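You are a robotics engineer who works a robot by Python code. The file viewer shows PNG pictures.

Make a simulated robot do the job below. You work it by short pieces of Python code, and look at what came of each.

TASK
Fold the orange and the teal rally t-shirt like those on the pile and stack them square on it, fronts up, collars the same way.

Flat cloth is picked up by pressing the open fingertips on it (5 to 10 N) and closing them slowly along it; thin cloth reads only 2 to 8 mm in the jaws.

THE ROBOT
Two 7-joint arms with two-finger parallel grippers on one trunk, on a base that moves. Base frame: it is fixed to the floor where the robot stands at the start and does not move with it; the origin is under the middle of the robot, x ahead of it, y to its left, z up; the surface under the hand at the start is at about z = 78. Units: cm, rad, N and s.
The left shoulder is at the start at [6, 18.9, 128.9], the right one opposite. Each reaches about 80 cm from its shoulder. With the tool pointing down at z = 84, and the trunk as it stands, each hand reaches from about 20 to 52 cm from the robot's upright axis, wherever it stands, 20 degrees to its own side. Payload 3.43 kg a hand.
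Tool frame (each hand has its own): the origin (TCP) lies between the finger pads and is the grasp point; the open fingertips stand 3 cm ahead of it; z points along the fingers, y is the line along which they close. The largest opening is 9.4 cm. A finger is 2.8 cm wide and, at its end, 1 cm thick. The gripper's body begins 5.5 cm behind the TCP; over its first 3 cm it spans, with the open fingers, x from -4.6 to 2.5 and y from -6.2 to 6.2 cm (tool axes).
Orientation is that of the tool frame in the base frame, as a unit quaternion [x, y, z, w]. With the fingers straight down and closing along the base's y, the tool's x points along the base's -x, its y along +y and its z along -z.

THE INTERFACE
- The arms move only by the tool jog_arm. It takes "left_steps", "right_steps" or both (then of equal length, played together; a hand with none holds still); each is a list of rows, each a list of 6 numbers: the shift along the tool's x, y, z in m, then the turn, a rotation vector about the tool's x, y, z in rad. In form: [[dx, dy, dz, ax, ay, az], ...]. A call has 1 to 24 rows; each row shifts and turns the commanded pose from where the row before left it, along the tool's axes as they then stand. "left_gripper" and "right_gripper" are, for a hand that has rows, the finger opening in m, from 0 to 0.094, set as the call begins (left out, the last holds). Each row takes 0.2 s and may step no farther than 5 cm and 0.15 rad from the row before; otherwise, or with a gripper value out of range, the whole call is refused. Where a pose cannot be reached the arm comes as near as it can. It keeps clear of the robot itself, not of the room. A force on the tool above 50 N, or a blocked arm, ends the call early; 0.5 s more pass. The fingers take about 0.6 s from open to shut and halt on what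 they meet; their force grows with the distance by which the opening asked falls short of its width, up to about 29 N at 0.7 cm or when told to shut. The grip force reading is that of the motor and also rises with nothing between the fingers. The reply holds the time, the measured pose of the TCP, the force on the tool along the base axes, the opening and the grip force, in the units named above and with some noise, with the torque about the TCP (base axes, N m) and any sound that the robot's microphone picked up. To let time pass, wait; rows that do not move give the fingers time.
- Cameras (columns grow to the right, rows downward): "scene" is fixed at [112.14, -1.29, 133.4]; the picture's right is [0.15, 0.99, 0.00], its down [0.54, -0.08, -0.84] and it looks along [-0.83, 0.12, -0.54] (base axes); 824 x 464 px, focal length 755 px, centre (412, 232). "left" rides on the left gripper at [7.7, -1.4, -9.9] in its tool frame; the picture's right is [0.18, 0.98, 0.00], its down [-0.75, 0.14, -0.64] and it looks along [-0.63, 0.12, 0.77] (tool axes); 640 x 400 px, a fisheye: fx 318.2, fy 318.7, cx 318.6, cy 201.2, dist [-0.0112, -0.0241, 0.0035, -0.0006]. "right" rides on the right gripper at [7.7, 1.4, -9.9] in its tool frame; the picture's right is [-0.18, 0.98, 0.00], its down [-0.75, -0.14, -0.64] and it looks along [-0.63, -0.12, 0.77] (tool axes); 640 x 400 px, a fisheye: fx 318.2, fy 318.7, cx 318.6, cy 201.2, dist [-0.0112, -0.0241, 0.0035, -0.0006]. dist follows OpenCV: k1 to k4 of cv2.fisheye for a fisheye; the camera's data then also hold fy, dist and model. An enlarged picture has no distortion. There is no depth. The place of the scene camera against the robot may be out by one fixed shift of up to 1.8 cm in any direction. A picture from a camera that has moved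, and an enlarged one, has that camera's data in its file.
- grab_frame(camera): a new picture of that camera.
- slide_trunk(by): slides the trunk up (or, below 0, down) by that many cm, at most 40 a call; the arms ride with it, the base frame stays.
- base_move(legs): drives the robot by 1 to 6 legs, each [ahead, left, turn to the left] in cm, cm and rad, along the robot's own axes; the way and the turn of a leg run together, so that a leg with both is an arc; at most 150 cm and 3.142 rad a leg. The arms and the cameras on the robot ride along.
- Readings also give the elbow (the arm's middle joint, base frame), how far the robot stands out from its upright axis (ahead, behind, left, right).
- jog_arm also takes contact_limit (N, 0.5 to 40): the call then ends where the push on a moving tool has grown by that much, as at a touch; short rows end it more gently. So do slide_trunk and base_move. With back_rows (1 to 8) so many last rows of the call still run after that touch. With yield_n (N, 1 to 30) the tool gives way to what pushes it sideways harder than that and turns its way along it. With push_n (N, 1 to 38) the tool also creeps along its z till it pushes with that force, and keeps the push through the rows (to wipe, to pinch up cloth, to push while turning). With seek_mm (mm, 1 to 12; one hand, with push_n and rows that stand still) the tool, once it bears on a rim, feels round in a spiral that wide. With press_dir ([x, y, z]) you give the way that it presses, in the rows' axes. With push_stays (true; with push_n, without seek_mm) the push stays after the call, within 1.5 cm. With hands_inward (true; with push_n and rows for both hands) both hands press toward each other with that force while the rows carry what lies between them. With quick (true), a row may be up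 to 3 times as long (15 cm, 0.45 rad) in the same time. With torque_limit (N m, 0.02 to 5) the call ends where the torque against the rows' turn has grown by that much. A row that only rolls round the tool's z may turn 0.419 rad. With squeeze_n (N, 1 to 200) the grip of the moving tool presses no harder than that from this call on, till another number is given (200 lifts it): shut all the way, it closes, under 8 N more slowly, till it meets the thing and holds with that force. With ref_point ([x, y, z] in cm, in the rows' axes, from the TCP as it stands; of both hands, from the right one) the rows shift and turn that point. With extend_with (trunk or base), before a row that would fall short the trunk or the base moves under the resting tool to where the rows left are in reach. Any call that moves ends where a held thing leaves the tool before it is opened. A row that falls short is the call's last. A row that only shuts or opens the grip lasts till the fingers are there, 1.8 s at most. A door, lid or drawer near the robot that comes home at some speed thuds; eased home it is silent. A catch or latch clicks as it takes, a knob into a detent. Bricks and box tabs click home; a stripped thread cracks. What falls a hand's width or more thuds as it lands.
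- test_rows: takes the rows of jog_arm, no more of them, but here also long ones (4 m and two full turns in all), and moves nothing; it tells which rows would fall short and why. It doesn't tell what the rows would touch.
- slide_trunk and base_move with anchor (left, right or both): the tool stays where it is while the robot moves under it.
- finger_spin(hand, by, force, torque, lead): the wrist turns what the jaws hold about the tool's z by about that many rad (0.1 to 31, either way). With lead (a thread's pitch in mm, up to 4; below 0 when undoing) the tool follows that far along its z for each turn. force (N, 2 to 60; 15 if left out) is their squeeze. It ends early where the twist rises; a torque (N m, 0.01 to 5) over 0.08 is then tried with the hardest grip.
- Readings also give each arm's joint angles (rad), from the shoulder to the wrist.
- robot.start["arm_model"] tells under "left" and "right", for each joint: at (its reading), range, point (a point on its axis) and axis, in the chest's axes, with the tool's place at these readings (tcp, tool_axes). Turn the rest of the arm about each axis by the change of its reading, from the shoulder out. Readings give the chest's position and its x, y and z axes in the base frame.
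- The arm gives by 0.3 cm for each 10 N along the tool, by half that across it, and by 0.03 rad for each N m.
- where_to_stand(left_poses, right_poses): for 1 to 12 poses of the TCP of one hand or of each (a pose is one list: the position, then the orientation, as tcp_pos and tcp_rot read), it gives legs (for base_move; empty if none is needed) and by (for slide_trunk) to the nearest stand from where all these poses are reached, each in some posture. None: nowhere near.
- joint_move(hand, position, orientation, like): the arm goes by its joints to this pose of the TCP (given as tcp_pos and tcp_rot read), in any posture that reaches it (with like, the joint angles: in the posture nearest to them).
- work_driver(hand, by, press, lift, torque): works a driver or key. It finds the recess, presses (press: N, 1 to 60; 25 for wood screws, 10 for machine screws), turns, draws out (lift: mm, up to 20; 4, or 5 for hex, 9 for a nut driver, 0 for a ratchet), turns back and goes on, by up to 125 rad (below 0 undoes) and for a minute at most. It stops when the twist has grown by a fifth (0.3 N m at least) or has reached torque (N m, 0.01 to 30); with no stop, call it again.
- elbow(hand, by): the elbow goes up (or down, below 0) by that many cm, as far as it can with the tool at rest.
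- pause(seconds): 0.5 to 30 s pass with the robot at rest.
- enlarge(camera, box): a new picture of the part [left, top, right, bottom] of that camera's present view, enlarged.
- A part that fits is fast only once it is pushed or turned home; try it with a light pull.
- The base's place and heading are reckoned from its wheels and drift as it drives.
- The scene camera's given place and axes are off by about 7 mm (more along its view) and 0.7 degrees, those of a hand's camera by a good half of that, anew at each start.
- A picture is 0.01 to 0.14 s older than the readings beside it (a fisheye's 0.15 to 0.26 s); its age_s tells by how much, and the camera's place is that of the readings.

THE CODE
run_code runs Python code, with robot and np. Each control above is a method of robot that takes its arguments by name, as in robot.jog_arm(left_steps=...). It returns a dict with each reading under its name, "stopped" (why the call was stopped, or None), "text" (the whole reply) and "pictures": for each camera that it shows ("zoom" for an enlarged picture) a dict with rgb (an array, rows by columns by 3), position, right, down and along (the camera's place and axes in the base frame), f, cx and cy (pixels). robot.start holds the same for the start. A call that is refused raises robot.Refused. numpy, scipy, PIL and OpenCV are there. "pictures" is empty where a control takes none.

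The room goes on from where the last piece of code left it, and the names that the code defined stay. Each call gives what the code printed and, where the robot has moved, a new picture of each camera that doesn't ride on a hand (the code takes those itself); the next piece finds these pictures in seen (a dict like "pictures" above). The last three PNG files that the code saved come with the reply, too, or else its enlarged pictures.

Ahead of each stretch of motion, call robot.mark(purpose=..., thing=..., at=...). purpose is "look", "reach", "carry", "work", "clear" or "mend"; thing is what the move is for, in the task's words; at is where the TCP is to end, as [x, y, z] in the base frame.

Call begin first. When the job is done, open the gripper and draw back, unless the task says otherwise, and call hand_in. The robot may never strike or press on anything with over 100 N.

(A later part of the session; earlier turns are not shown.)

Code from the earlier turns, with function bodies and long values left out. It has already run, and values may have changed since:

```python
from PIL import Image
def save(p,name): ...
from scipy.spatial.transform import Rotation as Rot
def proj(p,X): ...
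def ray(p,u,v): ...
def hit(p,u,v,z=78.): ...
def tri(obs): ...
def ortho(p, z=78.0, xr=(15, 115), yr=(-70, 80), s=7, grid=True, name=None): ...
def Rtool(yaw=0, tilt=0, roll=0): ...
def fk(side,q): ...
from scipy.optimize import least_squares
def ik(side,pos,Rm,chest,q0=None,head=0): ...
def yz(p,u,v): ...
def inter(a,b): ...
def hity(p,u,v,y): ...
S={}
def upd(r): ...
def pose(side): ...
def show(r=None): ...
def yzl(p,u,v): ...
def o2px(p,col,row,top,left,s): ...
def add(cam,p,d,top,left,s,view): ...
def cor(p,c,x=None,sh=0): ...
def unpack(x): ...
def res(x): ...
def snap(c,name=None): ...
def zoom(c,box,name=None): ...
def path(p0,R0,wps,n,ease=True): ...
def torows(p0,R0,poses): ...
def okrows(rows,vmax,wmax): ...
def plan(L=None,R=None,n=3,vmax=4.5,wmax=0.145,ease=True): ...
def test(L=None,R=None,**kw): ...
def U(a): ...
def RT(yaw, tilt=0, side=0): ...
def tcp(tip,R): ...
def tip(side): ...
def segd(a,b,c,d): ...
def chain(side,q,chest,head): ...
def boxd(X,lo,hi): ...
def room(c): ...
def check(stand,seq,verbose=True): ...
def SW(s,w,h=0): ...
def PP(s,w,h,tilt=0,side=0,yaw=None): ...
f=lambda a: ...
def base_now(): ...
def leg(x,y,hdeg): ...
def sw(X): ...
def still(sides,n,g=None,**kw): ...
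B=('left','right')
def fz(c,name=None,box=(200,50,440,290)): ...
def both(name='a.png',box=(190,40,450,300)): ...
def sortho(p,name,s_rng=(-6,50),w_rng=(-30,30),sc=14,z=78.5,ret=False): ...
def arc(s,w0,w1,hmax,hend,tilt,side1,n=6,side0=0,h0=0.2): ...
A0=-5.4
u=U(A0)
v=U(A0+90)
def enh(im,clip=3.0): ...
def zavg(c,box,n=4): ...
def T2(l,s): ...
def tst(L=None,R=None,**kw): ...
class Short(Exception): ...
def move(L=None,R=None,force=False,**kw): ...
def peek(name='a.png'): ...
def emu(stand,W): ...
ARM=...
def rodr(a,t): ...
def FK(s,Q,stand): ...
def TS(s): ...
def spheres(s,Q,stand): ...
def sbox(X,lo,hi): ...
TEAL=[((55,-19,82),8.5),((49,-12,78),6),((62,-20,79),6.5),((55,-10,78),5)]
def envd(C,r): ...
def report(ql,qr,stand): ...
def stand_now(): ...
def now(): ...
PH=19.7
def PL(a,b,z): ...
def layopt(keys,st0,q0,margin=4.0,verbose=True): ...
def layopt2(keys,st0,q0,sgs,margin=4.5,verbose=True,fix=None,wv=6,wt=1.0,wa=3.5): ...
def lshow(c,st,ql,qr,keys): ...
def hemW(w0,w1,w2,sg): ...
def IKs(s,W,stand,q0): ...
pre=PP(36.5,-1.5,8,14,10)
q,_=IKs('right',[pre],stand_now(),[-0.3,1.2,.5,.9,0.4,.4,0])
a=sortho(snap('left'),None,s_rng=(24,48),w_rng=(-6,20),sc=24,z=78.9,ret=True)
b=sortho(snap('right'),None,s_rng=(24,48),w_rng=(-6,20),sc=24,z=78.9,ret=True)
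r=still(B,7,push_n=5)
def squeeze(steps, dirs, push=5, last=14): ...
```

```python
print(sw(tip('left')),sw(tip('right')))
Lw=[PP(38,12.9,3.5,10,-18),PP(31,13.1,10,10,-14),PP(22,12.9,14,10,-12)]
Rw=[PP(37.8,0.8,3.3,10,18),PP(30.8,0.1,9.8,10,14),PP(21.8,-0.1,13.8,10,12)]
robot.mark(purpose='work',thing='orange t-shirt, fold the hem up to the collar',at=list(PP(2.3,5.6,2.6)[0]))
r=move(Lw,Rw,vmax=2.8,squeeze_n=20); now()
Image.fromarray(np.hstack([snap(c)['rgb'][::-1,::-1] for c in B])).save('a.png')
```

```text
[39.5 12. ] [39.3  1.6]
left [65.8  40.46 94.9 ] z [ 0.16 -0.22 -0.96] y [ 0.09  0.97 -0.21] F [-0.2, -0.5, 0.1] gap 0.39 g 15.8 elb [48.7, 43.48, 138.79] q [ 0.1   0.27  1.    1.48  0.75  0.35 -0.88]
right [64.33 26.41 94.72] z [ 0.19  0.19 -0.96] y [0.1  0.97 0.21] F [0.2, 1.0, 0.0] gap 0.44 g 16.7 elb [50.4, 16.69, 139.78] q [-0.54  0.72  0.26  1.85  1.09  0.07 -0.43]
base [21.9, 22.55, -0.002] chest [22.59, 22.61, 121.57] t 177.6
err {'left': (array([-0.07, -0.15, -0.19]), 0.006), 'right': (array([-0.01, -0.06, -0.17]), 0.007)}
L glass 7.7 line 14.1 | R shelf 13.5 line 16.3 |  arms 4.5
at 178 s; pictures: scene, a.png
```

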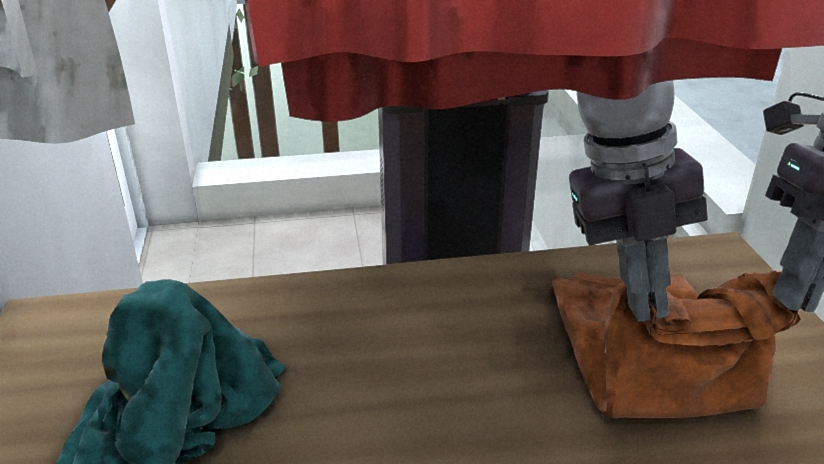

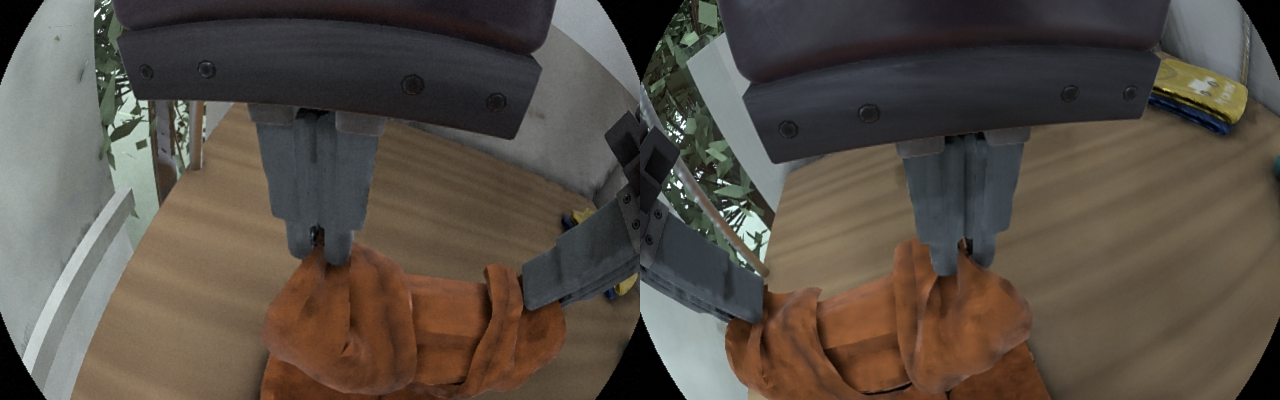

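```python
r=upd(robot.base_move(legs=[[-8,0,0]])); print(sw(tip('left')),sw(tip('right')))
Lw=[PP(9.5,12.5,10.5,17,-12),PP(6,12.3,5.5,24,-12)]
Rw=[PP(9.3,-0.5,10.3,17,12),PP(5.8,-0.7,5.3,24,12)]
r=move(Lw,Rw,vmax=2.5); now()
Image.fromarray(np.hstack([snap(c)['rgb'][::-1,::-1] for c in B])).save('a.png')
Zs=zoom('scene',[500,200,824,464],'b.png'); sortho(Zs,'c.png',s_rng=(-8,28),w_rng=(-10,22),sc=18,z=79.3)
```

```text
[13.9 11.9] [13.8 -0.9]
left [49.13 41.59 86.43] z [ 0.39 -0.23 -0.89] y [ 0.09  0.97 -0.21] F [-0.3, -0.1, 0.1] gap 0.39 g 15.1 elb [36.29, 45.09, 131.99] q [ 0.23  0.06  1.64  1.39  2.31  0.43 -2.58]
right [47.61 27.52 86.23] z [ 0.42  0.15 -0.89] y [0.09 0.97 0.21] F [0.2, 0.9, 0.1] gap 0.44 g 17.0 elb [35.09, 20.3, 131.69] q [-0.84  0.44  1.19  1.44  0.59 -0.4   0.38]
base [14.29, 22.64, -0.006] chest [14.4, 22.71, 121.23] t 182.0
err {'left': (array([-0.06,  0.05,  0.05]), 0.004), 'right': (array([-0.05,  0.04,  0.05]), 0.003)}
L glass 6.3 table 12.1 | R table 11.9 shelf 18.0 |  arms 4.2
at 182 s; pictures: scene, a.png, b.png, c.png
```

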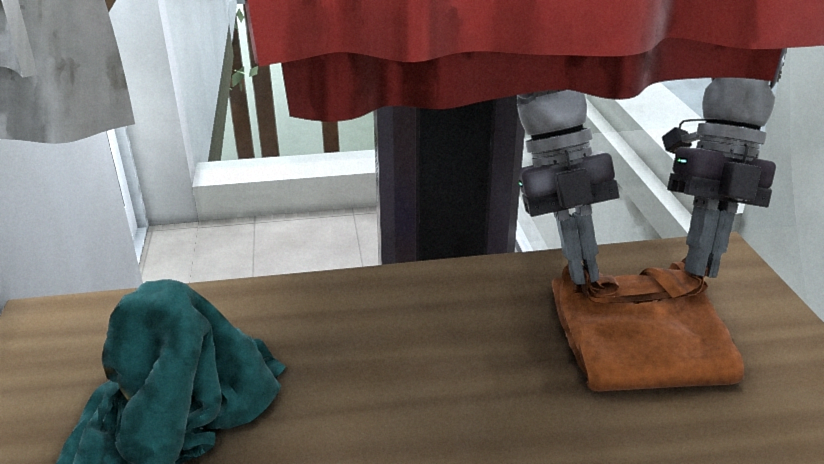

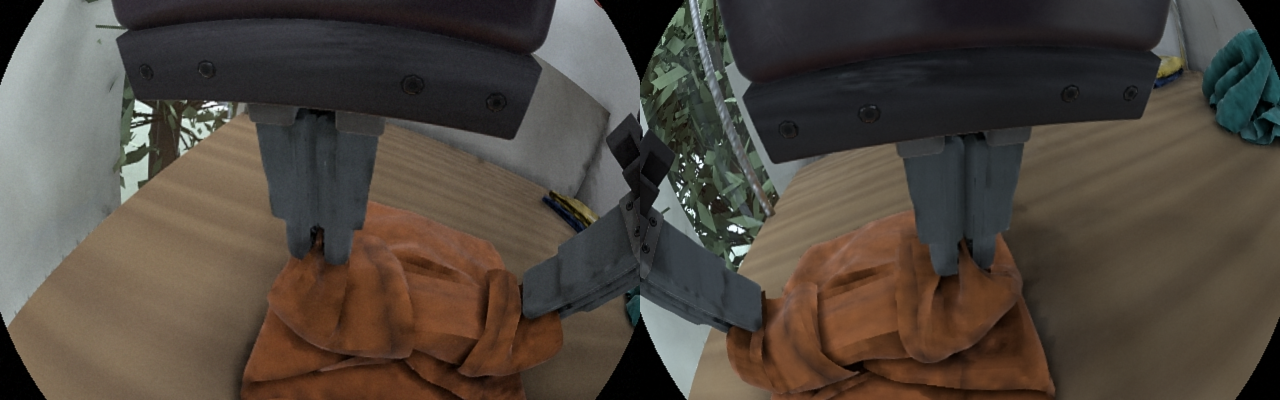

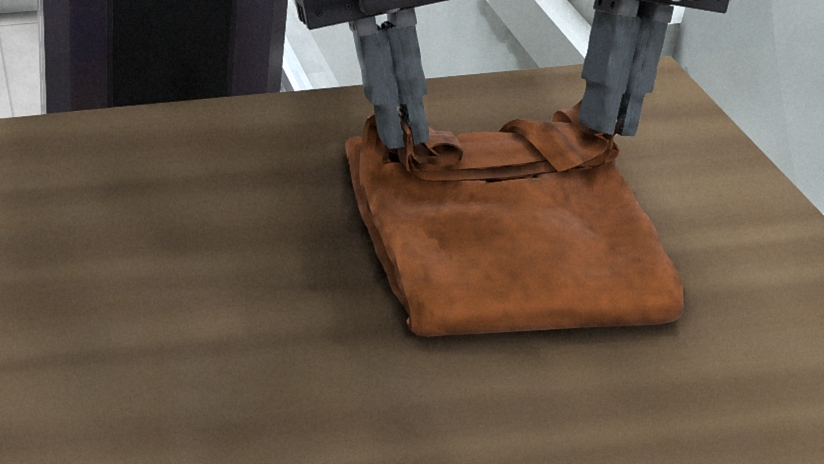

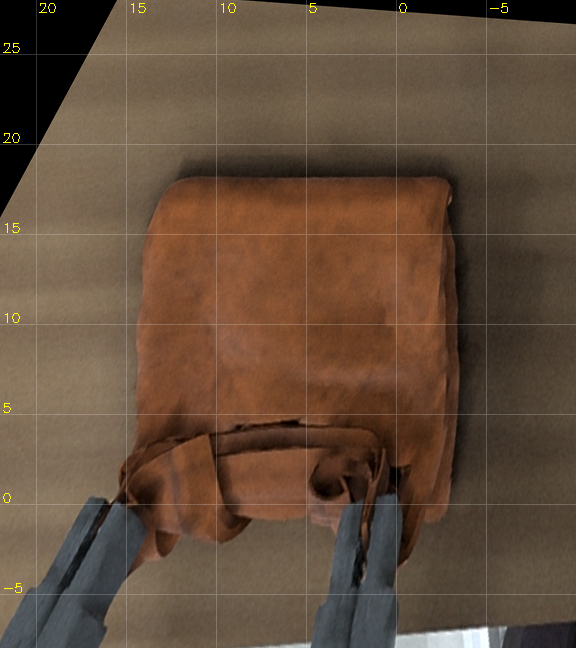

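```python
Lw=[PP(5.6,12.8,6.0,24,-12),PP(6.5,13.3,9.5,20,-10),PP(10,13,13,14,-8)]
Rw=[PP(5.4,-1.2,5.8,24,12),PP(6.3,-2,9.3,20,10),PP(10,-2.5,13,14,6)]
robot.mark(purpose='clear',thing='orange t-shirt, hem',at=list(Lw[-1][0]))
r=move(Lw,Rw,gl=3.5,gr=3.5,vmax=2.0)
Image.fromarray(np.hstack([snap(c)['rgb'][::-1,::-1] for c in B])).save('a.png')
Zs=zoom('scene',[500,200,824,464],'b.png')
Image.fromarray(np.hstack([sortho(p_,None,s_rng=(-8,24),w_rng=(-8,18),sc=16,z=80,ret=True) for p_ in(snap('left'),snap('right'),Zs)])).save('c.png')
```

```text
left [53.64 41.58 93.99] z [ 0.23 -0.16 -0.96] y [ 0.09  0.99 -0.14] F [-0.4, 0.0, 0.1] gap 3.51 g 0.1 elb [41.1, 43.89, 140.3] q [ 0.12  0.32  0.81  1.85  1.84  0.19 -2.02]
right [52.18 25.4  94.1 ] z [ 0.25  0.08 -0.97] y [0.1  0.99 0.11] F [0.1, 0.1, 0.0] gap 3.46 g 0.1 elb [39.98, 18.41, 140.2] q [-0.65  0.64  0.34  1.96  1.   -0.1  -0.26]
base [14.29, 22.64, -0.006] chest [14.43, 22.69, 121.23] t 183.9
err {'left': (array([-0.07, -0.07, -0.09]), 0.005), 'right': (array([-0.01, -0.11,  0.01]), 0.003)}
at 184 s; pictures: scene, a.png, b.png, c.png
```

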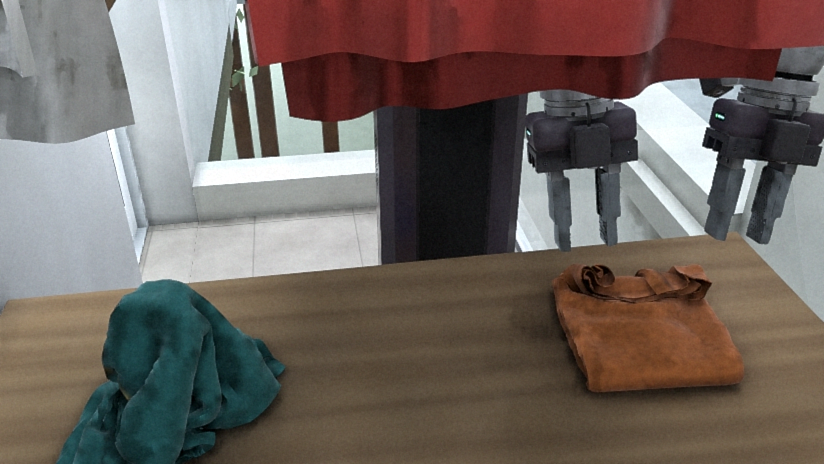

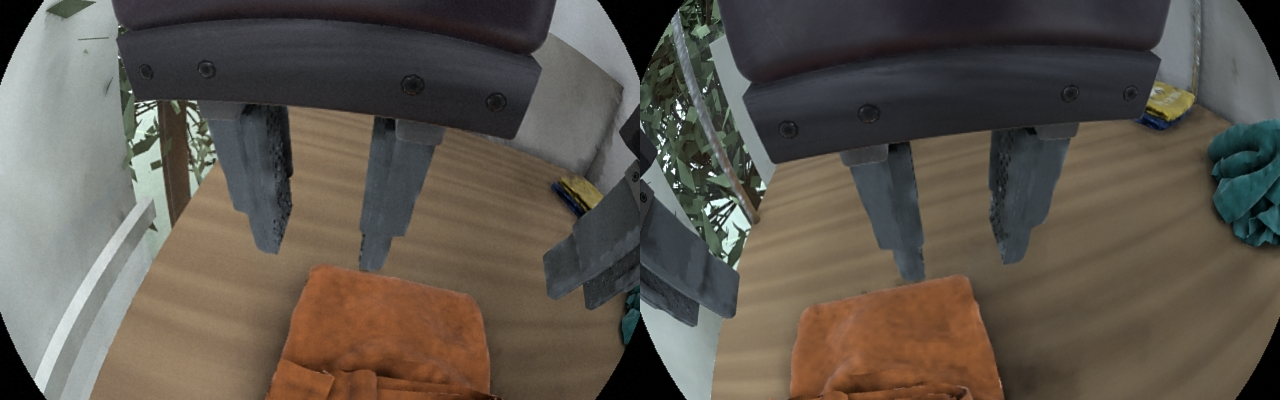

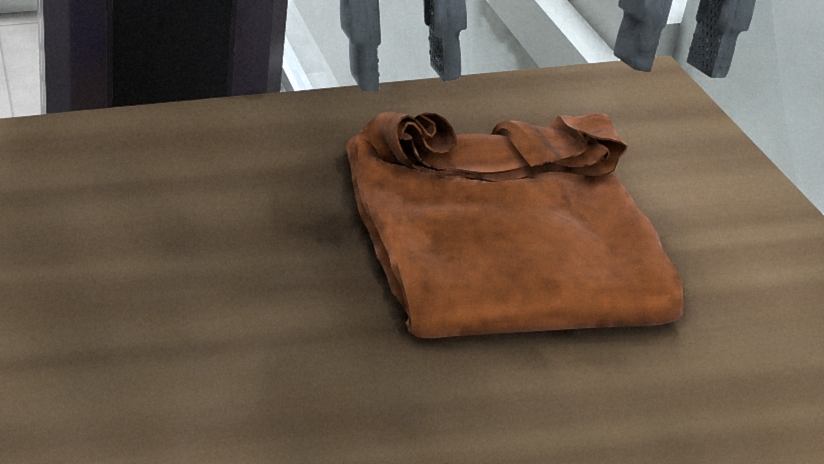

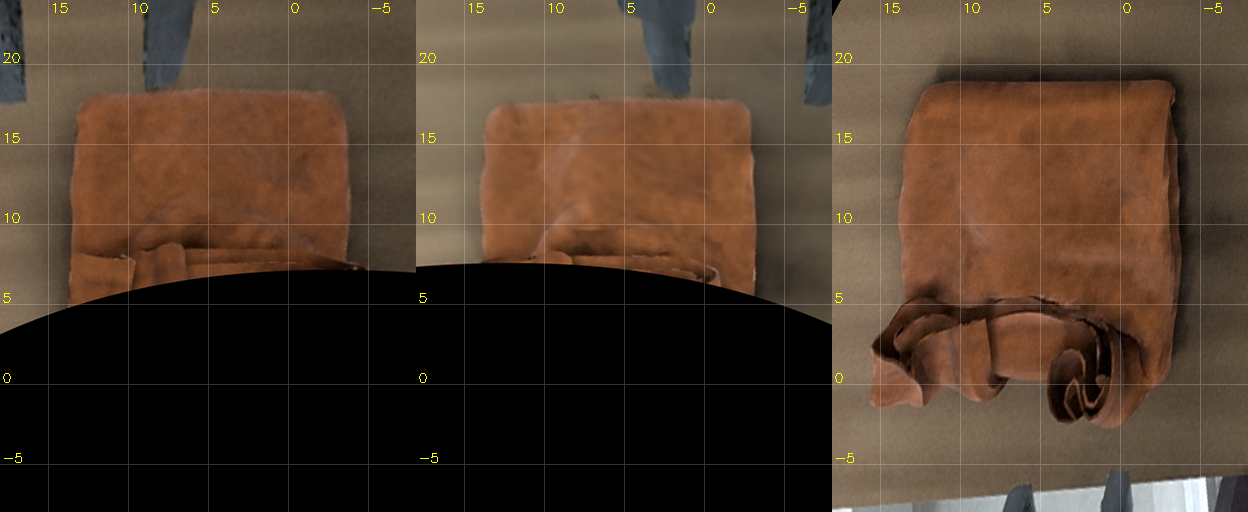

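```python
def opt3(keys,st0,q0,margin=4.5,fix=None,wa=3.2,czr=(108,135),nf=150):
    # keys: dict(L,R,V, Z=(zl,zr) or None, sg, hang)
    n=len(keys); V=np.array([k['V'] for k in keys]); Uh=np.cross(V,[0,0,1.]); mid=np.array([(k['L']+k['R'])/2 for k in keys])
    wz=np.array([k.get('wz',0) for k in keys]); wv=np.array([k.get('wv',6) for k in keys]); hang=np.array([k.get('hang',1) for k in keys])
    def un(x): return (x[:4] if fix is None else np.array(fix,float)),x[4:4+7*n].reshape(n,7),x[4+7*n:].reshape(n,7)
    def f(x):
        st,ql,qr=un(x); out=[]; CC={}
        for s,q,j,sg in(('left',ql,'L',SG[0]),('right',qr,'R',SG[1])):
            C,r_,p,R=spheres(s,q,st); CC[s]=(C,r_)
            out.append(4*(p+3*R[:,:,2]-np.array([k[j] for k in keys])).ravel())
            out.append(wv*np.einsum('ni,ni->n',R[:,:,1],V))
            out.append(2.0*(1-sg*np.einsum('ni,ni->n',R[:,:,0],V)))
            out.append((wz[:,None]*(R[:,:,2]-np.array([k.get('Z',[0,0,-1]) for k in keys]))).ravel())
            out.append(1.0*(1+R[:,2,2]))
            for kk,d in envd(C,r_).items(): out.append(1.5*np.maximum((2 if kk=='table' else margin)-d.min(1),0))
            D=C[:,3:14]-mid[:,None]; X=np.stack([np.einsum('nki,ni->nk',D,Uh),np.einsum('nki,ni->nk',D,V),D[...,2]],-1)
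            out.append(hang*np.maximum(0.3-(sbox(X,[-1.8,-8.5,-22],[1.8,8.5,-0.5])-r_[3:14]).min(1),0))
            out.append(1.2*np.diff(q,axis=0).ravel()); out.append(0.8*(q[:,2]-0.5)); out.append(0.3*q[:,4])
        d=(np.linalg.norm(CC['left'][0][:,:,None]-CC['right'][0][:,None],axis=3)-CC['left'][1][:,None]-CC['right'][1][None]).reshape(n,-1).min(1)
        out.append(1.5*np.maximum(wa-d,0))
        h=np.radians(st[2]); out.append([3*max(st[1]+23*abs(np.sin(h))+19.5*np.cos(h)-43.5,0),3*max(st[0]-11*np.cos(h)+10*abs(np.sin(h))-30,0),0.02*(st[3]-118)])
        return np.concatenate(out)
    lo=np.r_[5,0,-60,czr[0],np.tile(ARM['left']['rng'][:,0]+[.25,.2,.2,.2,.5,.2,.3],n),np.tile(ARM['right']['rng'][:,0]+[.25,.2,.2,.2,.5,.2,.3],n)]
    hi=np.r_[42,25,30,czr[1],np.tile(ARM['left']['rng'][:,1]-[.25,.2,.2,.2,.5,.08,.3],n),np.tile(ARM['right']['rng'][:,1]-[.25,.2,.2,.2,.5,.08,.3],n)]
    qa=[np.tile(q,n) if np.ndim(q)==1 else np.ravel(q) for q in q0]
    x0=np.clip(np.r_[st0,qa[0],qa[1]],lo+1e-3,hi-1e-3)
    s_=least_squares(f,x0,bounds=(lo,hi),x_scale=np.r_[10,10,20,10,np.ones(14*n)],max_nfev=nf)
    return (s_.cost,)+un(s_.x)
def lshow(c,st,ql,qr,keys):
    print('cost',round(c,1),'stand',np.round(st,1)); report(ql,qr,st)
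    for s,q in(('left',ql),('right',qr)):
        p,R,_=FK(s,q,st)
        for i in range(len(q)): z=R[i][:,2]; print(s[0],'e%.1f hd %.0f tilt %.0f'%(np.linalg.norm(p[i]+3*z-keys[i][s[0].upper()]),np.degrees(np.arctan2(z[1],z[0])),np.degrees(np.arccos(-z[2]))),'y.v %.2f'%(R[i][:,1]@keys[i]['V']),'x',R[i][:,0].round(2),q[i].round(1))
def KEY(c,hd,hw=6.4,**kw):
    V=U(hd+90); c=np.array(c,float); return dict(L=c+hw*V,R=c-hw*V,V=V,**kw)
zb=-u*np.sin(np.radians(22))+np.array([0,0,-np.cos(np.radians(22))])
keys=[KEY(SW(16.5,5.2,1.0),A0,Z=zb,wz=12,wv=20,hang=0),KEY([62,30,91],0,hang=0),KEY([68,22,102],7),KEY([82,5,104.5],14),KEY(PL(23.5,0,104),PH),KEY(PL(15,0,100),PH),KEY(PL(8,0,93.5),PH,hang=0.3),KEY(PL(1,0,85),PH,hang=0)]
out={}
for SG,inits in [((1,-1),[(-1,-2),(-1,2)]),((1,1),[(-1,0.5),(-1,-1)])]:
    rs=[opt3(keys,[31,22,-4,115],[[-0.5,1.1,.4,1,0,0,a],[0.1,.9,.5,1.2,0.5,-.3,b]]) for a,b in inits]
    out[SG]=min(rs,key=lambda r:r[0]); print(SG,[round(r[0],1) for r in rs]); lshow(*out[SG],keys)
```

```text
(1, -1) [np.float64(36.7), np.float64(95.6)]
cost 36.7 stand [ 27.2  22.6  -4.  118.9]
L table 6.8 glass 7.0 | R table 6.9 shelf 12.0 |  arms 3.1
L glass 8.9 line 9.8 | R shelf 12.0 line 14.2 |  arms 3.2
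L glass 8.9 line 9.4 | R line 11.3 shelf 12.0 |  arms 3.1
L line 3.6 glass 8.9 | R shelf 4.5 line 5.1 |  arms 2.9
L line 4.5 glass 8.9 | R shelf 4.0 line 4.3 |  arms 2.5
L glass 8.9 line 10.6 | R shelf 3.7 line 4.2 |  arms 1.9
L table 8.0 glass 8.9 | R shelf 3.6 line 7.8 |  arms 2.0
L table 1.7 teal2 5.8 | R shelf 2.9 teal2 6.3 |  arms 2.0
l e0.0 hd 176 tilt 22 y.v 0.00 x [ 0.09  1.   -0.01] [ 0.   0.9  0.6  1.5 -0.   0.5 -1.6]
l e0.0 hd 151 tilt 15 y.v 0.02 x [0.01 0.99 0.12] [-0.1  0.4  0.6  1.8 -0.1  0.6 -1.2]
l e0.0 hd 48 tilt 12 y.v 0.03 x [-0.17  0.98  0.13] [-0.4  0.2  0.5  1.9 -0.4  0.6 -0.6]
l e0.1 hd 4 tilt 45 y.v -0.04 x [-0.12  0.99 -0.06] [-0.7  0.5  0.5  1.4 -1.4  0.6  0.5]
l e0.1 hd -43 tilt 76 y.v 0.03 x [ 0.51  0.73 -0.46] [-0.6  1.6  0.1  0.3 -0.8 -0.1 -0.3]
l e0.2 hd -56 tilt 82 y.v 0.02 x [ 0.67  0.54 -0.51] [-0.6  1.4  0.2  0.7 -0.5 -0.6 -0.6]
l e0.2 hd -59 tilt 85 y.v 0.04 x [ 0.68  0.47 -0.57] [-0.7  1.5  0.2  0.7 -0.4 -0.8 -0.7]
l e0.2 hd -63 tilt 72 y.v -0.11 x [ 0.48  0.51 -0.71] [-0.8  1.6  0.2  0.6 -0.4 -0.6 -0.5]
r e0.0 hd 170 tilt 21 y.v -0.00 x [-0.1  -0.99 -0.03] [-0.6  1.   0.6  1.2  0.4  0.7 -1.3]
r e0.0 hd 99 tilt 7 y.v -0.00 x [ 0.   -0.99 -0.13] [-0.6  0.4  0.6  1.7  0.4  0.3 -1.4]
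r e0.0 hd 18 tilt 27 y.v -0.01 x [ 0.17 -0.98 -0.07] [-0.4  0.1  0.6  2.   0.2 -0.  -1.6]
r e0.0 hd 1 tilt 64 y.v -0.03 x [ 0.08 -0.99  0.12] [ 0.1  0.4  0.5  2.  -0.2 -0.9 -1.7]
r e0.1 hd -29 tilt 83 y.v -0.03 x [-0.45 -0.87  0.19] [ 0.2  1.1  0.3  0.9  0.4 -0.7 -2. ]
r e0.1 hd -43 tilt 66 y.v 0.19 x [-0.55 -0.78  0.3 ] [ 0.2  0.9  0.5  1.1  0.8 -0.6 -2.4]
r e0.1 hd -57 tilt 60 y.v 0.32 x [-0.62 -0.68  0.4 ] [ 0.2  0.9  0.6  1.1  1.1 -0.7 -2.6]
r e0.1 hd -64 tilt 56 y.v 0.36 x [-0.54 -0.66  0.53] [ 0.3  1.1  0.6  1.   1.1 -0.7 -2.7]
(1, 1) [np.float64(49.0), np.float64(103.3)]
cost 49.0 stand [ 27.   22.4  -4.2 117.3]
L glass 5.5 table 6.7 | R table 6.6 shelf 12.0 |  arms 2.5
L line 7.8 glass 8.8 | R shelf 12.0 line 14.1 |  arms 3.0
L line 7.4 glass 9.1 | R line 9.6 shelf 12.0 |  arms 2.8
L line 3.1 glass 9.1 | R line 4.3 shelf 11.2 |  arms 2.3
L line 4.4 glass 9.1 | R shelf 3.8 back 7.0 |  arms 2.2
L line 7.6 glass 9.1 | R shelf 3.7 line 8.4 |  arms 1.3
L table 8.5 glass 9.1 | R shelf 4.2 line 6.2 |  arms 2.0
L table 2.9 teal2 4.8 | R shelf 3.8 poleR 6.4 |  arms 2.4
l e0.1 hd -168 tilt 23 y.v -0.00 x [ 0.05  0.99 -0.1 ] [ 0.1  0.8  0.6  1.5  0.1  0.6 -1.8]
l e0.0 hd -172 tilt 19 y.v 0.03 x [-0.04  1.   -0.04] [-0.   0.4  0.6  1.7  0.1  0.7 -1.6]
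l e0.1 hd -109 tilt 6 y.v 0.05 x [-0.18  0.98 -0.09] [-0.2  0.2  0.5  1.8  0.2  0.7 -1.2]
l e0.2 hd -43 tilt 49 y.v 0.02 x [ 0.11  0.83 -0.55] [-0.4  0.3  0.6  1.7 -0.7 -0.3 -0.2]
l e0.1 hd -42 tilt 76 y.v 0.02 x [ 0.52  0.74 -0.43] [-0.6  1.5  0.1  0.3 -0.8 -0.1 -0.3]
l e0.2 hd -58 tilt 74 y.v -0.05 x [ 0.51  0.55 -0.66] [-0.6  1.3  0.2  0.7 -0.8 -0.5 -0.2]
l e0.1 hd -57 tilt 78 y.v 0.05 x [ 0.46  0.49 -0.74] [-0.7  1.4  0.3  0.8 -0.3 -0.7 -0.5]
l e0.1 hd -54 tilt 65 y.v 0.05 x [ 0.16  0.58 -0.8 ] [-0.9  1.4  0.3  0.8 -0.  -0.5 -0.5]
r e0.1 hd 145 tilt 24 y.v -0.01 x [0.18 0.97 0.19] [-0.5  0.9  0.6  1.4  0.7  0.6  1.6]
r e0.0 hd 96 tilt 15 y.v 0.00 x [0.01 0.97 0.26] [-0.5  0.4  0.7  1.7  0.7  0.4  1.3]
r e0.0 hd 40 tilt 21 y.v 0.00 x [-0.18  0.97  0.18] [-0.3  0.1  0.5  1.9  0.6  0.3  1.1]
r e0.1 hd -7 tilt 61 y.v 0.04 x [ 0.    0.98 -0.2 ] [-0.   0.4  0.5  2.   0.1 -0.7  1.3]
r e0.2 hd -27 tilt 92 y.v 0.47 x [ 0.36  0.66 -0.65] [ 0.2  1.2  0.3  0.9  0.3 -0.9  0.7]
r e0.2 hd -40 tilt 79 y.v 0.36 x [ 0.19  0.48 -0.86] [ 0.2  1.   0.5  1.1  0.5 -0.9  0.2]
r e0.1 hd -63 tilt 57 y.v -0.28 x [ 0.44  0.66 -0.61] [ 0.2  1.   0.5  1.   1.4 -0.7 -0.1]
r e0.1 hd -77 tilt 52 y.v -0.37 x [ 0.29  0.64 -0.71] [ 0.2  1.1  0.4  1.   1.6 -0.8 -0.3]
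at 184 s; pictures: none, as the robot has not moved
```

```python
SG=(1,-1); sol=out[SG]
def RX(z,xh):
    z=np.array(z,float); z/=np.linalg.norm(z); x=np.array(xh,float); x-=z*(x@z); x/=np.linalg.norm(x)
    return Rot.from_matrix(np.c_[x,np.cross(z,x),z])
def GF(s_,w_,h_,back,sg):
    R=RX(-u*np.sin(np.radians(back))+np.array([0,0,-np.cos(np.radians(back))]),sg*v); return (tcp(SW(s_,w_,h_),R),R)
robot.mark(purpose='reach',thing='folded orange t-shirt, at its fold',at=list(GF(16.2,5,1.3,22,1)[0]))
r=upd(robot.base_move(legs=[leg(28,22.5,-4)])); show(r)
r=upd(robot.slide_trunk(by=-3)); now()
Lw=[GF(17.5,11.4,6.5,22,1)]; Rw=[GF(17.5,-1.3,6.5,22,-1)]
r=move(Lw,Rw,gl=4.4,gr=4.4); now()
Image.fromarray(np.hstack([snap(c)['rgb'][::-1,::-1] for c in B])).save('a.png')
Zs=zoom('scene',[500,200,824,464],'b.png')
Image.fromarray(np.hstack([sortho(p_,None,s_rng=(-4,24),w_rng=(-8,18),sc=18,z=79.8,ret=True) for p_ in(snap('left'),snap('right'))])).save('c.png')
```

```text
left [68.67 38.93 94.  ] z [ 0.21 -0.17 -0.96] y [ 0.16  0.98 -0.14] F [0.0, 0.2, 0.2] gap 3.51 g 0.0 elb [56.2, 41.9, 140.4] q [ 0.12  0.33  0.8   1.85  1.84  0.18 -2.02]
right [66.12 22.91 94.01] z [ 0.25  0.06 -0.97] y [0.16 0.98 0.11] F [0.1, 0.2, 0.1] gap 3.46 g 0.1 elb [53.3, 16.8, 140.18] q [-0.65  0.64  0.35  1.95  1.   -0.1  -0.26]
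base [27.62, 22.3, -0.066] chest [28.28, 22.6, 121.24] t 185.7
L glass 8.9 line 13.7 | R shelf 11.9 line 16.9 |  arms 5.1
left [62.85 38.84 87.46] z [-0.37  0.03 -0.93] y [ 0.93 -0.09 -0.37] F [0.2, -0.3, 0.4] gap 4.39 g 0.1 elb [63.39, 38.68, 133.51] q [-0.01  0.95  0.05  2.01 -0.    0.5  -1.58]
right [61.72 26.08 87.47] z [-0.38  0.03 -0.93] y [-0.92  0.09  0.38] F [0.1, -0.4, 0.1] gap 4.34 g 0.0 elb [56.41, 17.6, 129.7] q [-0.61  0.81  0.55  1.33  0.32  0.8  -1.2 ]
base [27.62, 22.3, -0.066] chest [28.16, 22.61, 118.29] t 190.5
err {'left': (array([ 0.02,  0.06, -0.02]), 0.008), 'right': (array([ 0.08, -0.05, -0.01]), 0.004)}
L glass 7.4 line 9.0 | R line 11.6 shelf 11.9 |  arms 2.6
at 190 s; pictures: scene, a.png, b.png, c.png
```

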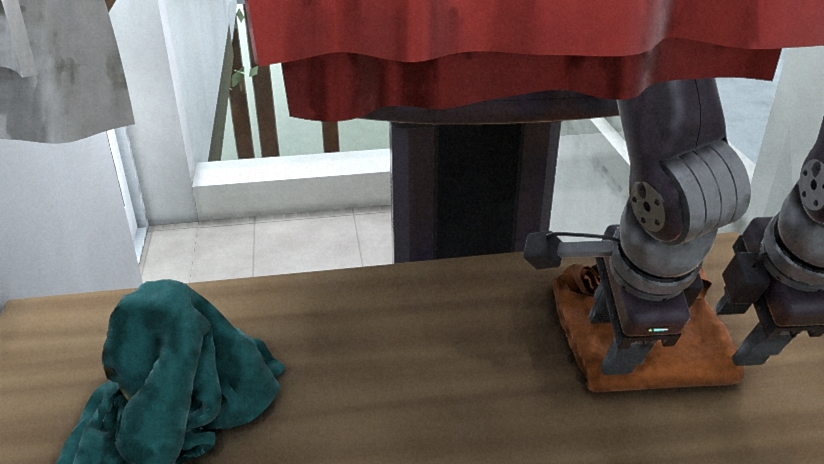

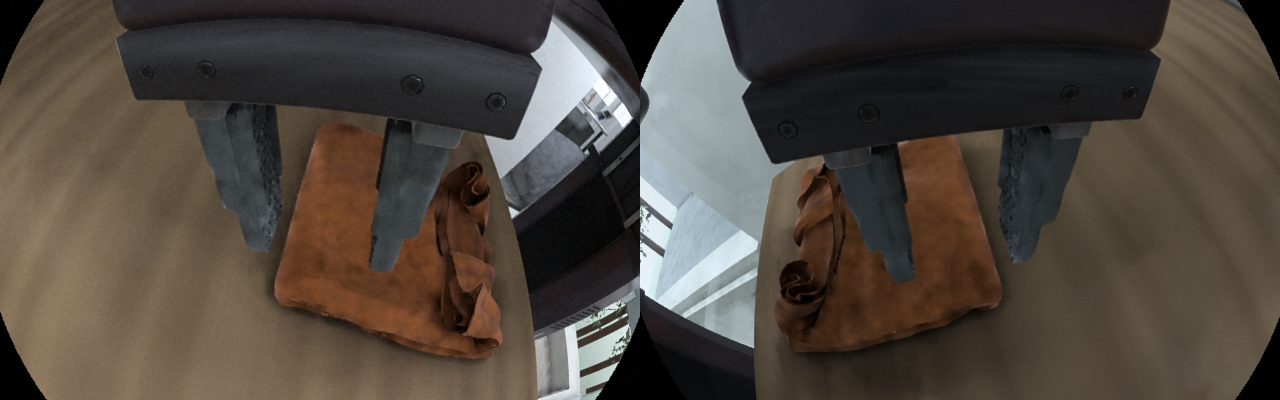

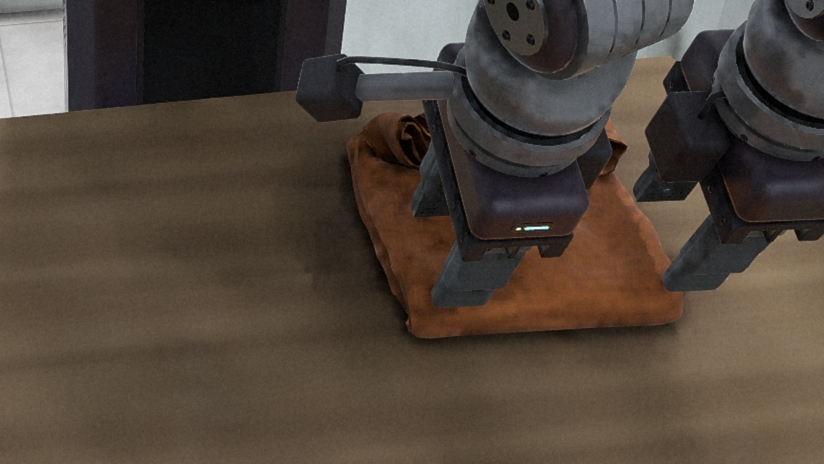

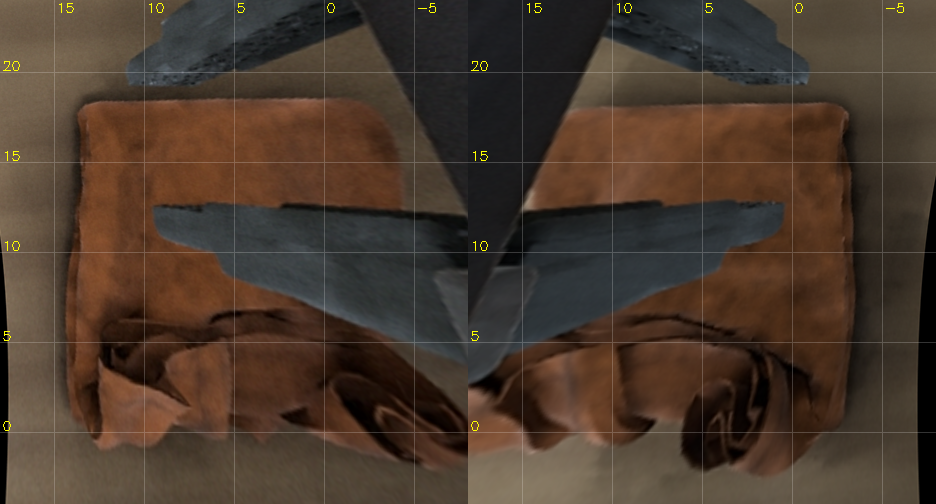

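```python
r=move([GF(16.9,11.7,2.1,22,1)],[GF(16.8,-1.3,1.9,22,-1)],vmax=1.8,quiet=True); print(S['left_ft_force'],S['right_ft_force'])
r=still(B,7,push_n=6); print(sw(tip('left')),tip('left')[2],S['left_ft_force'],S['left_torque'],sw(tip('right')),tip('right')[2],S['right_ft_force'],S['right_torque'])
Za=both('a.png'); show()
```

```text
[0.0, -0.2, 0.5] [0.1, -0.5, 0.1]
[16.4 11.7] 79.25081472377926 [-0.2, -1.5, 5.7] [-0.11, -0.08, -0.02] [16.4 -1.3] 79.15587960560457 [1.7, -0.8, 6.7] [-0.01, -0.19, -0.04]
left [61.8  39.13 82.03] z [-0.37  0.04 -0.93] y [ 0.92 -0.09 -0.38] F [-0.2, -1.5, 5.7] gap 4.37 g 0.1 elb [65.3, 38.59, 128.5] q [-0.01  1.1   0.1   1.92 -0.02  0.4  -1.56]
right [60.5  26.27 81.94] z [-0.37  0.03 -0.93] y [-0.92  0.09  0.37] F [1.7, -0.8, 6.7] gap 4.34 g 0.1 elb [57.01, 18.71, 125.51] q [-0.63  0.94  0.58  1.26  0.36  0.7  -1.23]
base [27.63, 22.3, -0.066] chest [28.12, 22.56, 118.32] t 193.4
at 193 s; pictures: scene, a.png
```

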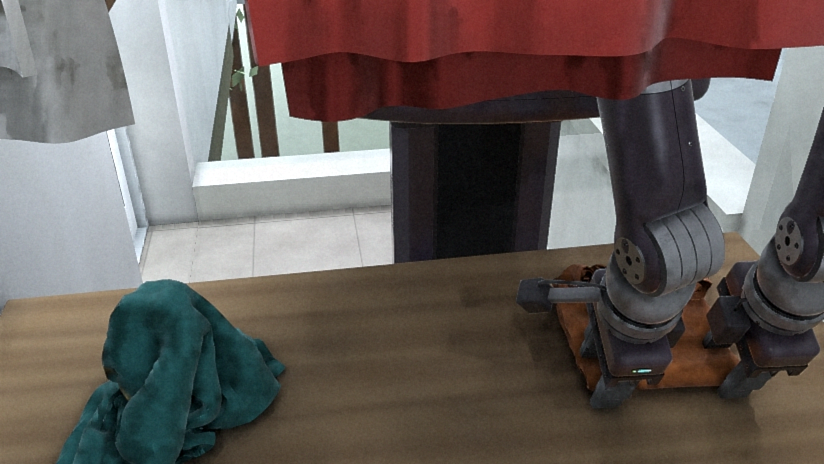

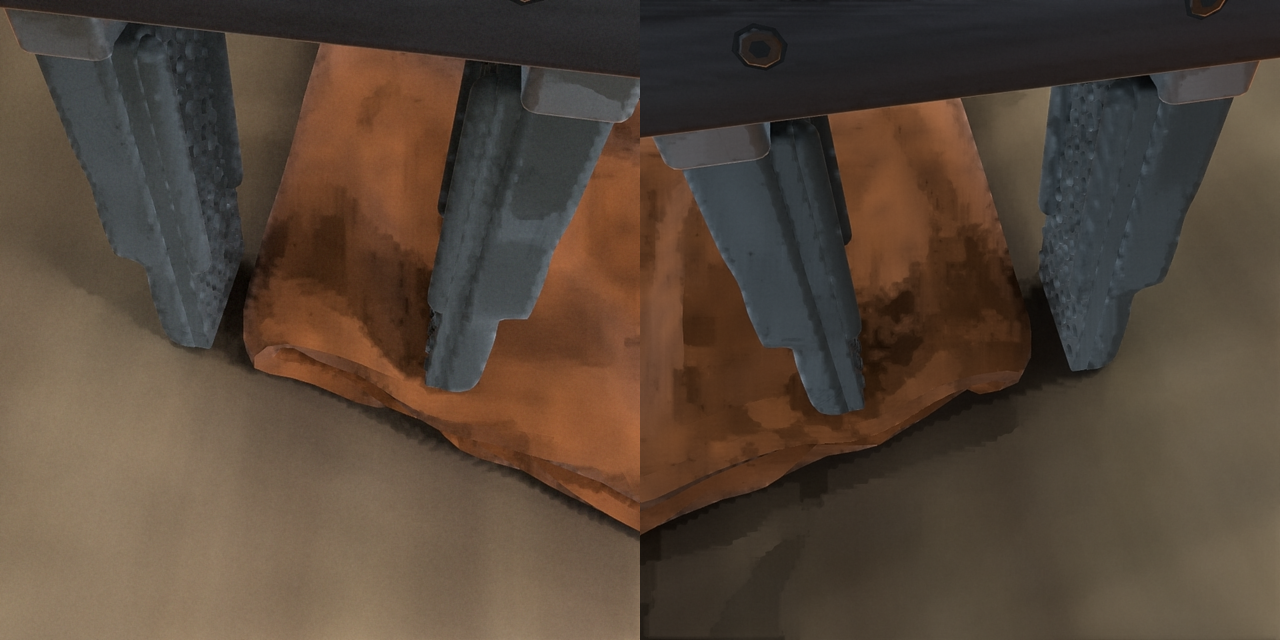

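```python
robot.mark(purpose='work',thing='folded orange t-shirt, grip the fold',at=list(pose('left')[0]))
squeeze([(2.9,0.7,3),(1.8,0.4,3),(0,0.3,2)],dict(left=-u,right=-u),push=5,last=22)
Za=both('a.png'); show(); print(sw(tip('left')),sw(tip('right')))
```

```text
2.9 None [(2.68, 0.1, [0.5, -0.4, 0.8], np.float64(79.16)), (2.94, 0.2, [0.3, -0.4, 0.3], np.float64(79.05))]
1.8 None [(1.77, 1.9, [0.8, -0.6, 1.9], np.float64(79.08)), (1.69, 1.4, [0.6, -0.2, 1.9], np.float64(78.9))]
0 None [(0.91, 20.9, [0.2, -1.9, 5.4], np.float64(79.12)), (0.81, 21.0, [0.6, -0.6, 5.6], np.float64(78.93))]
left [60.69 39.23 81.7 ] z [-0.51  0.05 -0.86] y [ 0.86 -0.08 -0.51] F [0.2, -1.9, 5.4] gap 0.91 g 20.9 elb [65.9, 38.49, 126.68] q [-0.01  1.17  0.08  1.83 -0.03  0.59 -1.56]
right [59.33 26.34 81.53] z [-0.49  0.05 -0.87] y [-0.86  0.08  0.5 ] F [0.6, -0.6, 5.6] gap 0.81 g 21.0 elb [57.88, 18.42, 123.59] q [-0.61  1.02  0.54  1.19  0.4   0.86 -1.28]
base [27.62, 22.3, -0.066] chest [28.12, 22.56, 118.3] t 197.2
[14.9 11.7] [14.8 -1.3]
at 197 s; pictures: scene, a.png
```

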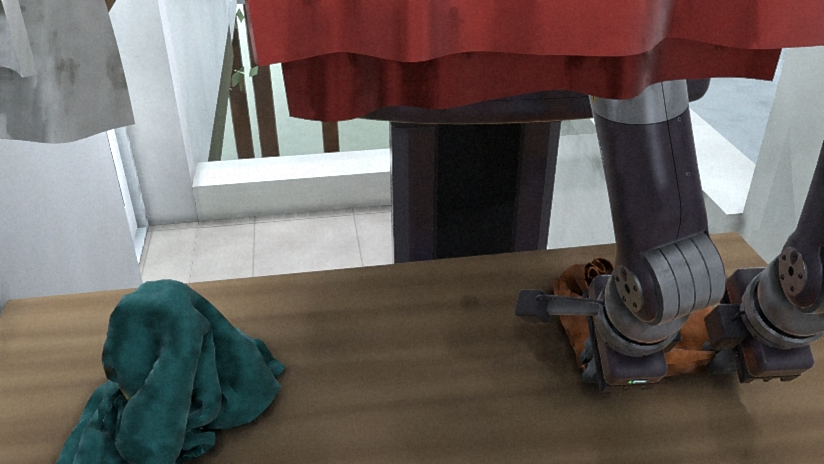

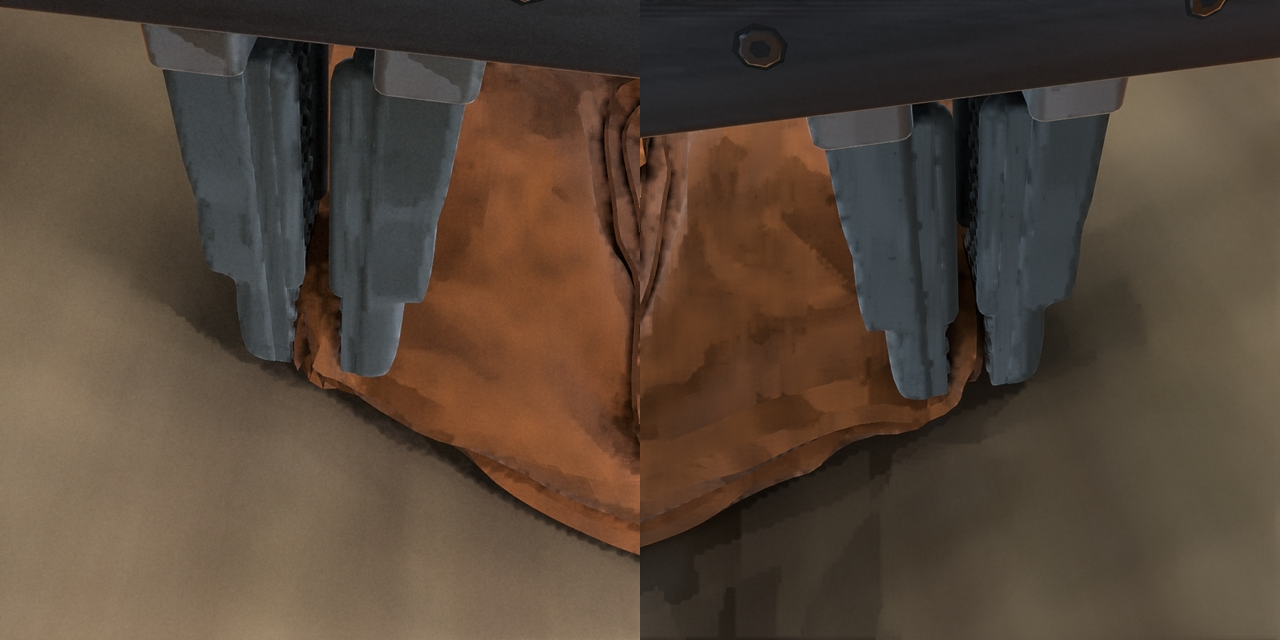

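```python
import inspect
print(TEAL)
lshow(*sol,keys)
p=snap('scene','s.png')
for c in B:
    p=snap(c); Image.fromarray(p['rgb'][::-1,::-1]).save(c+'.png')
```

```text
[((55, -19, 82), 8.5), ((49, -12, 78), 6), ((62, -20, 79), 6.5), ((55, -10, 78), 5)]
cost 36.7 stand [ 27.2  22.6  -4.  118.9]
L table 6.8 glass 7.0 | R table 6.9 shelf 12.0 |  arms 3.1
L glass 8.9 line 9.8 | R shelf 12.0 line 14.2 |  arms 3.2
L glass 8.9 line 9.4 | R line 11.3 shelf 12.0 |  arms 3.1
L line 3.6 glass 8.9 | R shelf 4.5 line 5.1 |  arms 2.9
L line 4.5 glass 8.9 | R shelf 4.0 line 4.3 |  arms 2.5
L glass 8.9 line 10.6 | R shelf 3.7 line 4.2 |  arms 1.9
L table 8.0 glass 8.9 | R shelf 3.6 line 7.8 |  arms 2.0
L table 1.7 teal2 5.8 | R shelf 2.9 teal2 6.3 |  arms 2.0
l e0.0 hd 176 tilt 22 y.v 0.00 x [ 0.09  1.   -0.01] [ 0.   0.9  0.6  1.5 -0.   0.5 -1.6]
l e0.0 hd 151 tilt 15 y.v 0.02 x [0.01 0.99 0.12] [-0.1  0.4  0.6  1.8 -0.1  0.6 -1.2]
l e0.0 hd 48 tilt 12 y.v 0.03 x [-0.17  0.98  0.13] [-0.4  0.2  0.5  1.9 -0.4  0.6 -0.6]
l e0.1 hd 4 tilt 45 y.v -0.04 x [-0.12  0.99 -0.06] [-0.7  0.5  0.5  1.4 -1.4  0.6  0.5]
l e0.1 hd -43 tilt 76 y.v 0.03 x [ 0.51  0.73 -0.46] [-0.6  1.6  0.1  0.3 -0.8 -0.1 -0.3]
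l e0.2 hd -56 tilt 82 y.v 0.02 x [ 0.67  0.54 -0.51] [-0.6  1.4  0.2  0.7 -0.5 -0.6 -0.6]
l e0.2 hd -59 tilt 85 y.v 0.04 x [ 0.68  0.47 -0.57] [-0.7  1.5  0.2  0.7 -0.4 -0.8 -0.7]
l e0.2 hd -63 tilt 72 y.v -0.11 x [ 0.48  0.51 -0.71] [-0.8  1.6  0.2  0.6 -0.4 -0.6 -0.5]
r e0.0 hd 170 tilt 21 y.v -0.00 x [-0.1  -0.99 -0.03] [-0.6  1.   0.6  1.2  0.4  0.7 -1.3]
r e0.0 hd 99 tilt 7 y.v -0.00 x [ 0.   -0.99 -0.13] [-0.6  0.4  0.6  1.7  0.4  0.3 -1.4]
r e0.0 hd 18 tilt 27 y.v -0.01 x [ 0.17 -0.98 -0.07] [-0.4  0.1  0.6  2.   0.2 -0.  -1.6]
r e0.0 hd 1 tilt 64 y.v -0.03 x [ 0.08 -0.99  0.12] [ 0.1  0.4  0.5  2.  -0.2 -0.9 -1.7]
r e0.1 hd -29 tilt 83 y.v -0.03 x [-0.45 -0.87  0.19] [ 0.2  1.1  0.3  0.9  0.4 -0.7 -2. ]
r e0.1 hd -43 tilt 66 y.v 0.19 x [-0.55 -0.78  0.3 ] [ 0.2  0.9  0.5  1.1  0.8 -0.6 -2.4]
r e0.1 hd -57 tilt 60 y.v 0.32 x [-0.62 -0.68  0.4 ] [ 0.2  0.9  0.6  1.1  1.1 -0.7 -2.6]
r e0.1 hd -64 tilt 56 y.v 0.36 x [-0.54 -0.66  0.53] [ 0.3  1.1  0.6  1.   1.1 -0.7 -2.7]
at 197 s; pictures: s.png, left.png, right.png
```

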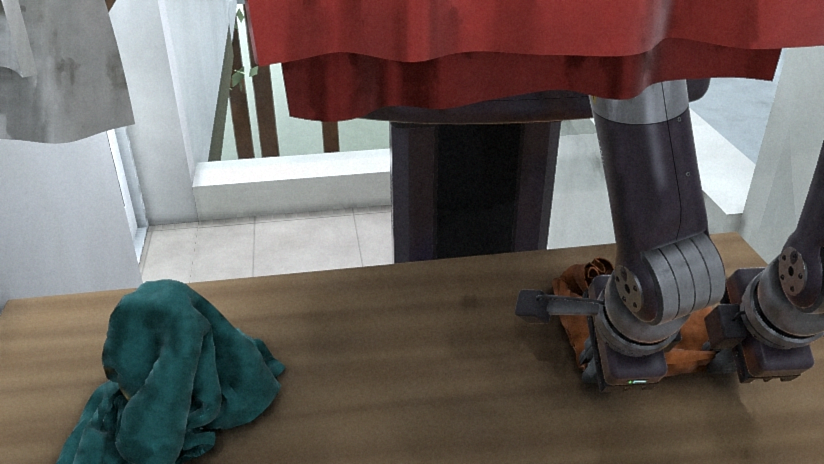

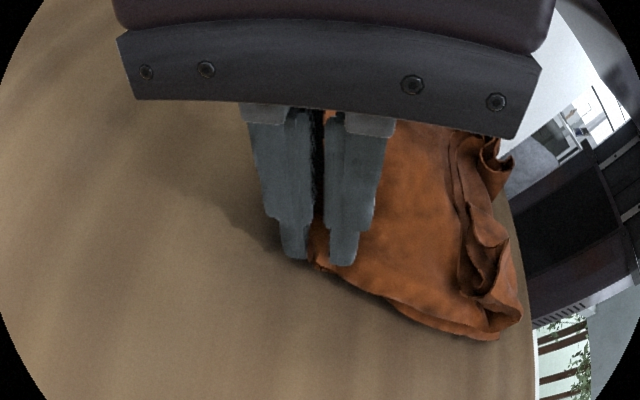

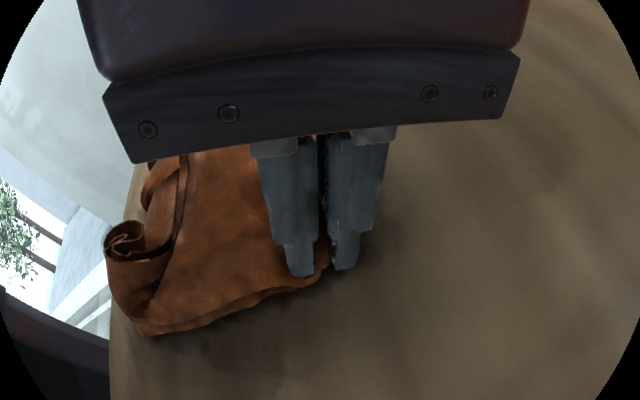

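```python
show()
```

```text
left [60.69 39.23 81.7 ] z [-0.51  0.05 -0.86] y [ 0.86 -0.08 -0.51] F [0.2, -1.9, 5.4] gap 0.91 g 20.9 elb [65.9, 38.49, 126.68] q [-0.01  1.17  0.08  1.83 -0.03  0.59 -1.56]
right [59.33 26.34 81.53] z [-0.49  0.05 -0.87] y [-0.86  0.08  0.5 ] F [0.6, -0.6, 5.6] gap 0.81 g 21.0 elb [57.88, 18.42, 123.59] q [-0.61  1.02  0.54  1.19  0.4   0.86 -1.28]
base [27.62, 22.3, -0.066] chest [28.12, 22.56, 118.3] t 197.2
at 197 s; pictures: none, as the robot has not moved
```

```python
def W_(sol):
    out={}
    for s,q in(('left',sol[2]),('right',sol[3])):
        p,R,_=FK(s,q,sol[1]); out[s]=[(p[i],Rot.from_matrix(R[i])) for i in range(len(q))]
    return out
W=W_(sol)
robot.mark(purpose='carry',thing='folded orange t-shirt to the pile',at=[float(a) for a in W['right'][7][0]])
print(tst(W['left'][1:3],W['right'][1:3]))
r=move(W['left'][1:3],W['right'][1:3],vmax=2.5,wmax=0.1)
now()
p=snap('scene','s.png')
for c in B:
    p=snap(c); Image.fromarray(p['rgb'][::-1,::-1]).save(c+'.png')
```

```text
(True, 'every row is in reach')
left [ 66.64  27.99 104.83] z [ 0.14  0.15 -0.98] y [0.98 0.15 0.16] F [0.1, -0.8, -0.4] gap 0.78 g 22.2 elb [48.79, 33.31, 146.6] q [-0.44  0.4   0.    2.19 -0.4   0.53 -0.56]
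right [ 67.5   15.28 104.47] z [ 0.43  0.14 -0.89] y [-0.89 -0.12 -0.44] F [0.3, 0.9, -0.6] gap 0.7 g 22.0 elb [43.2, 6.99, 145.11] q [-0.41 -0.08  0.73  1.97 -0.18  0.05 -1.21]
base [27.62, 22.3, -0.066] chest [28.08, 22.51, 118.28] t 201.4
err {'left': (array([-0.18,  0.08, -0.1 ]), 0.003), 'right': (array([-0.  ,  0.07, -0.2 ]), 0.004)}
L glass 9.0 line 9.7 | R line 11.3 shelf 11.8 |  arms 3.1
at 202 s; pictures: scene, s.png, left.png, right.png
```

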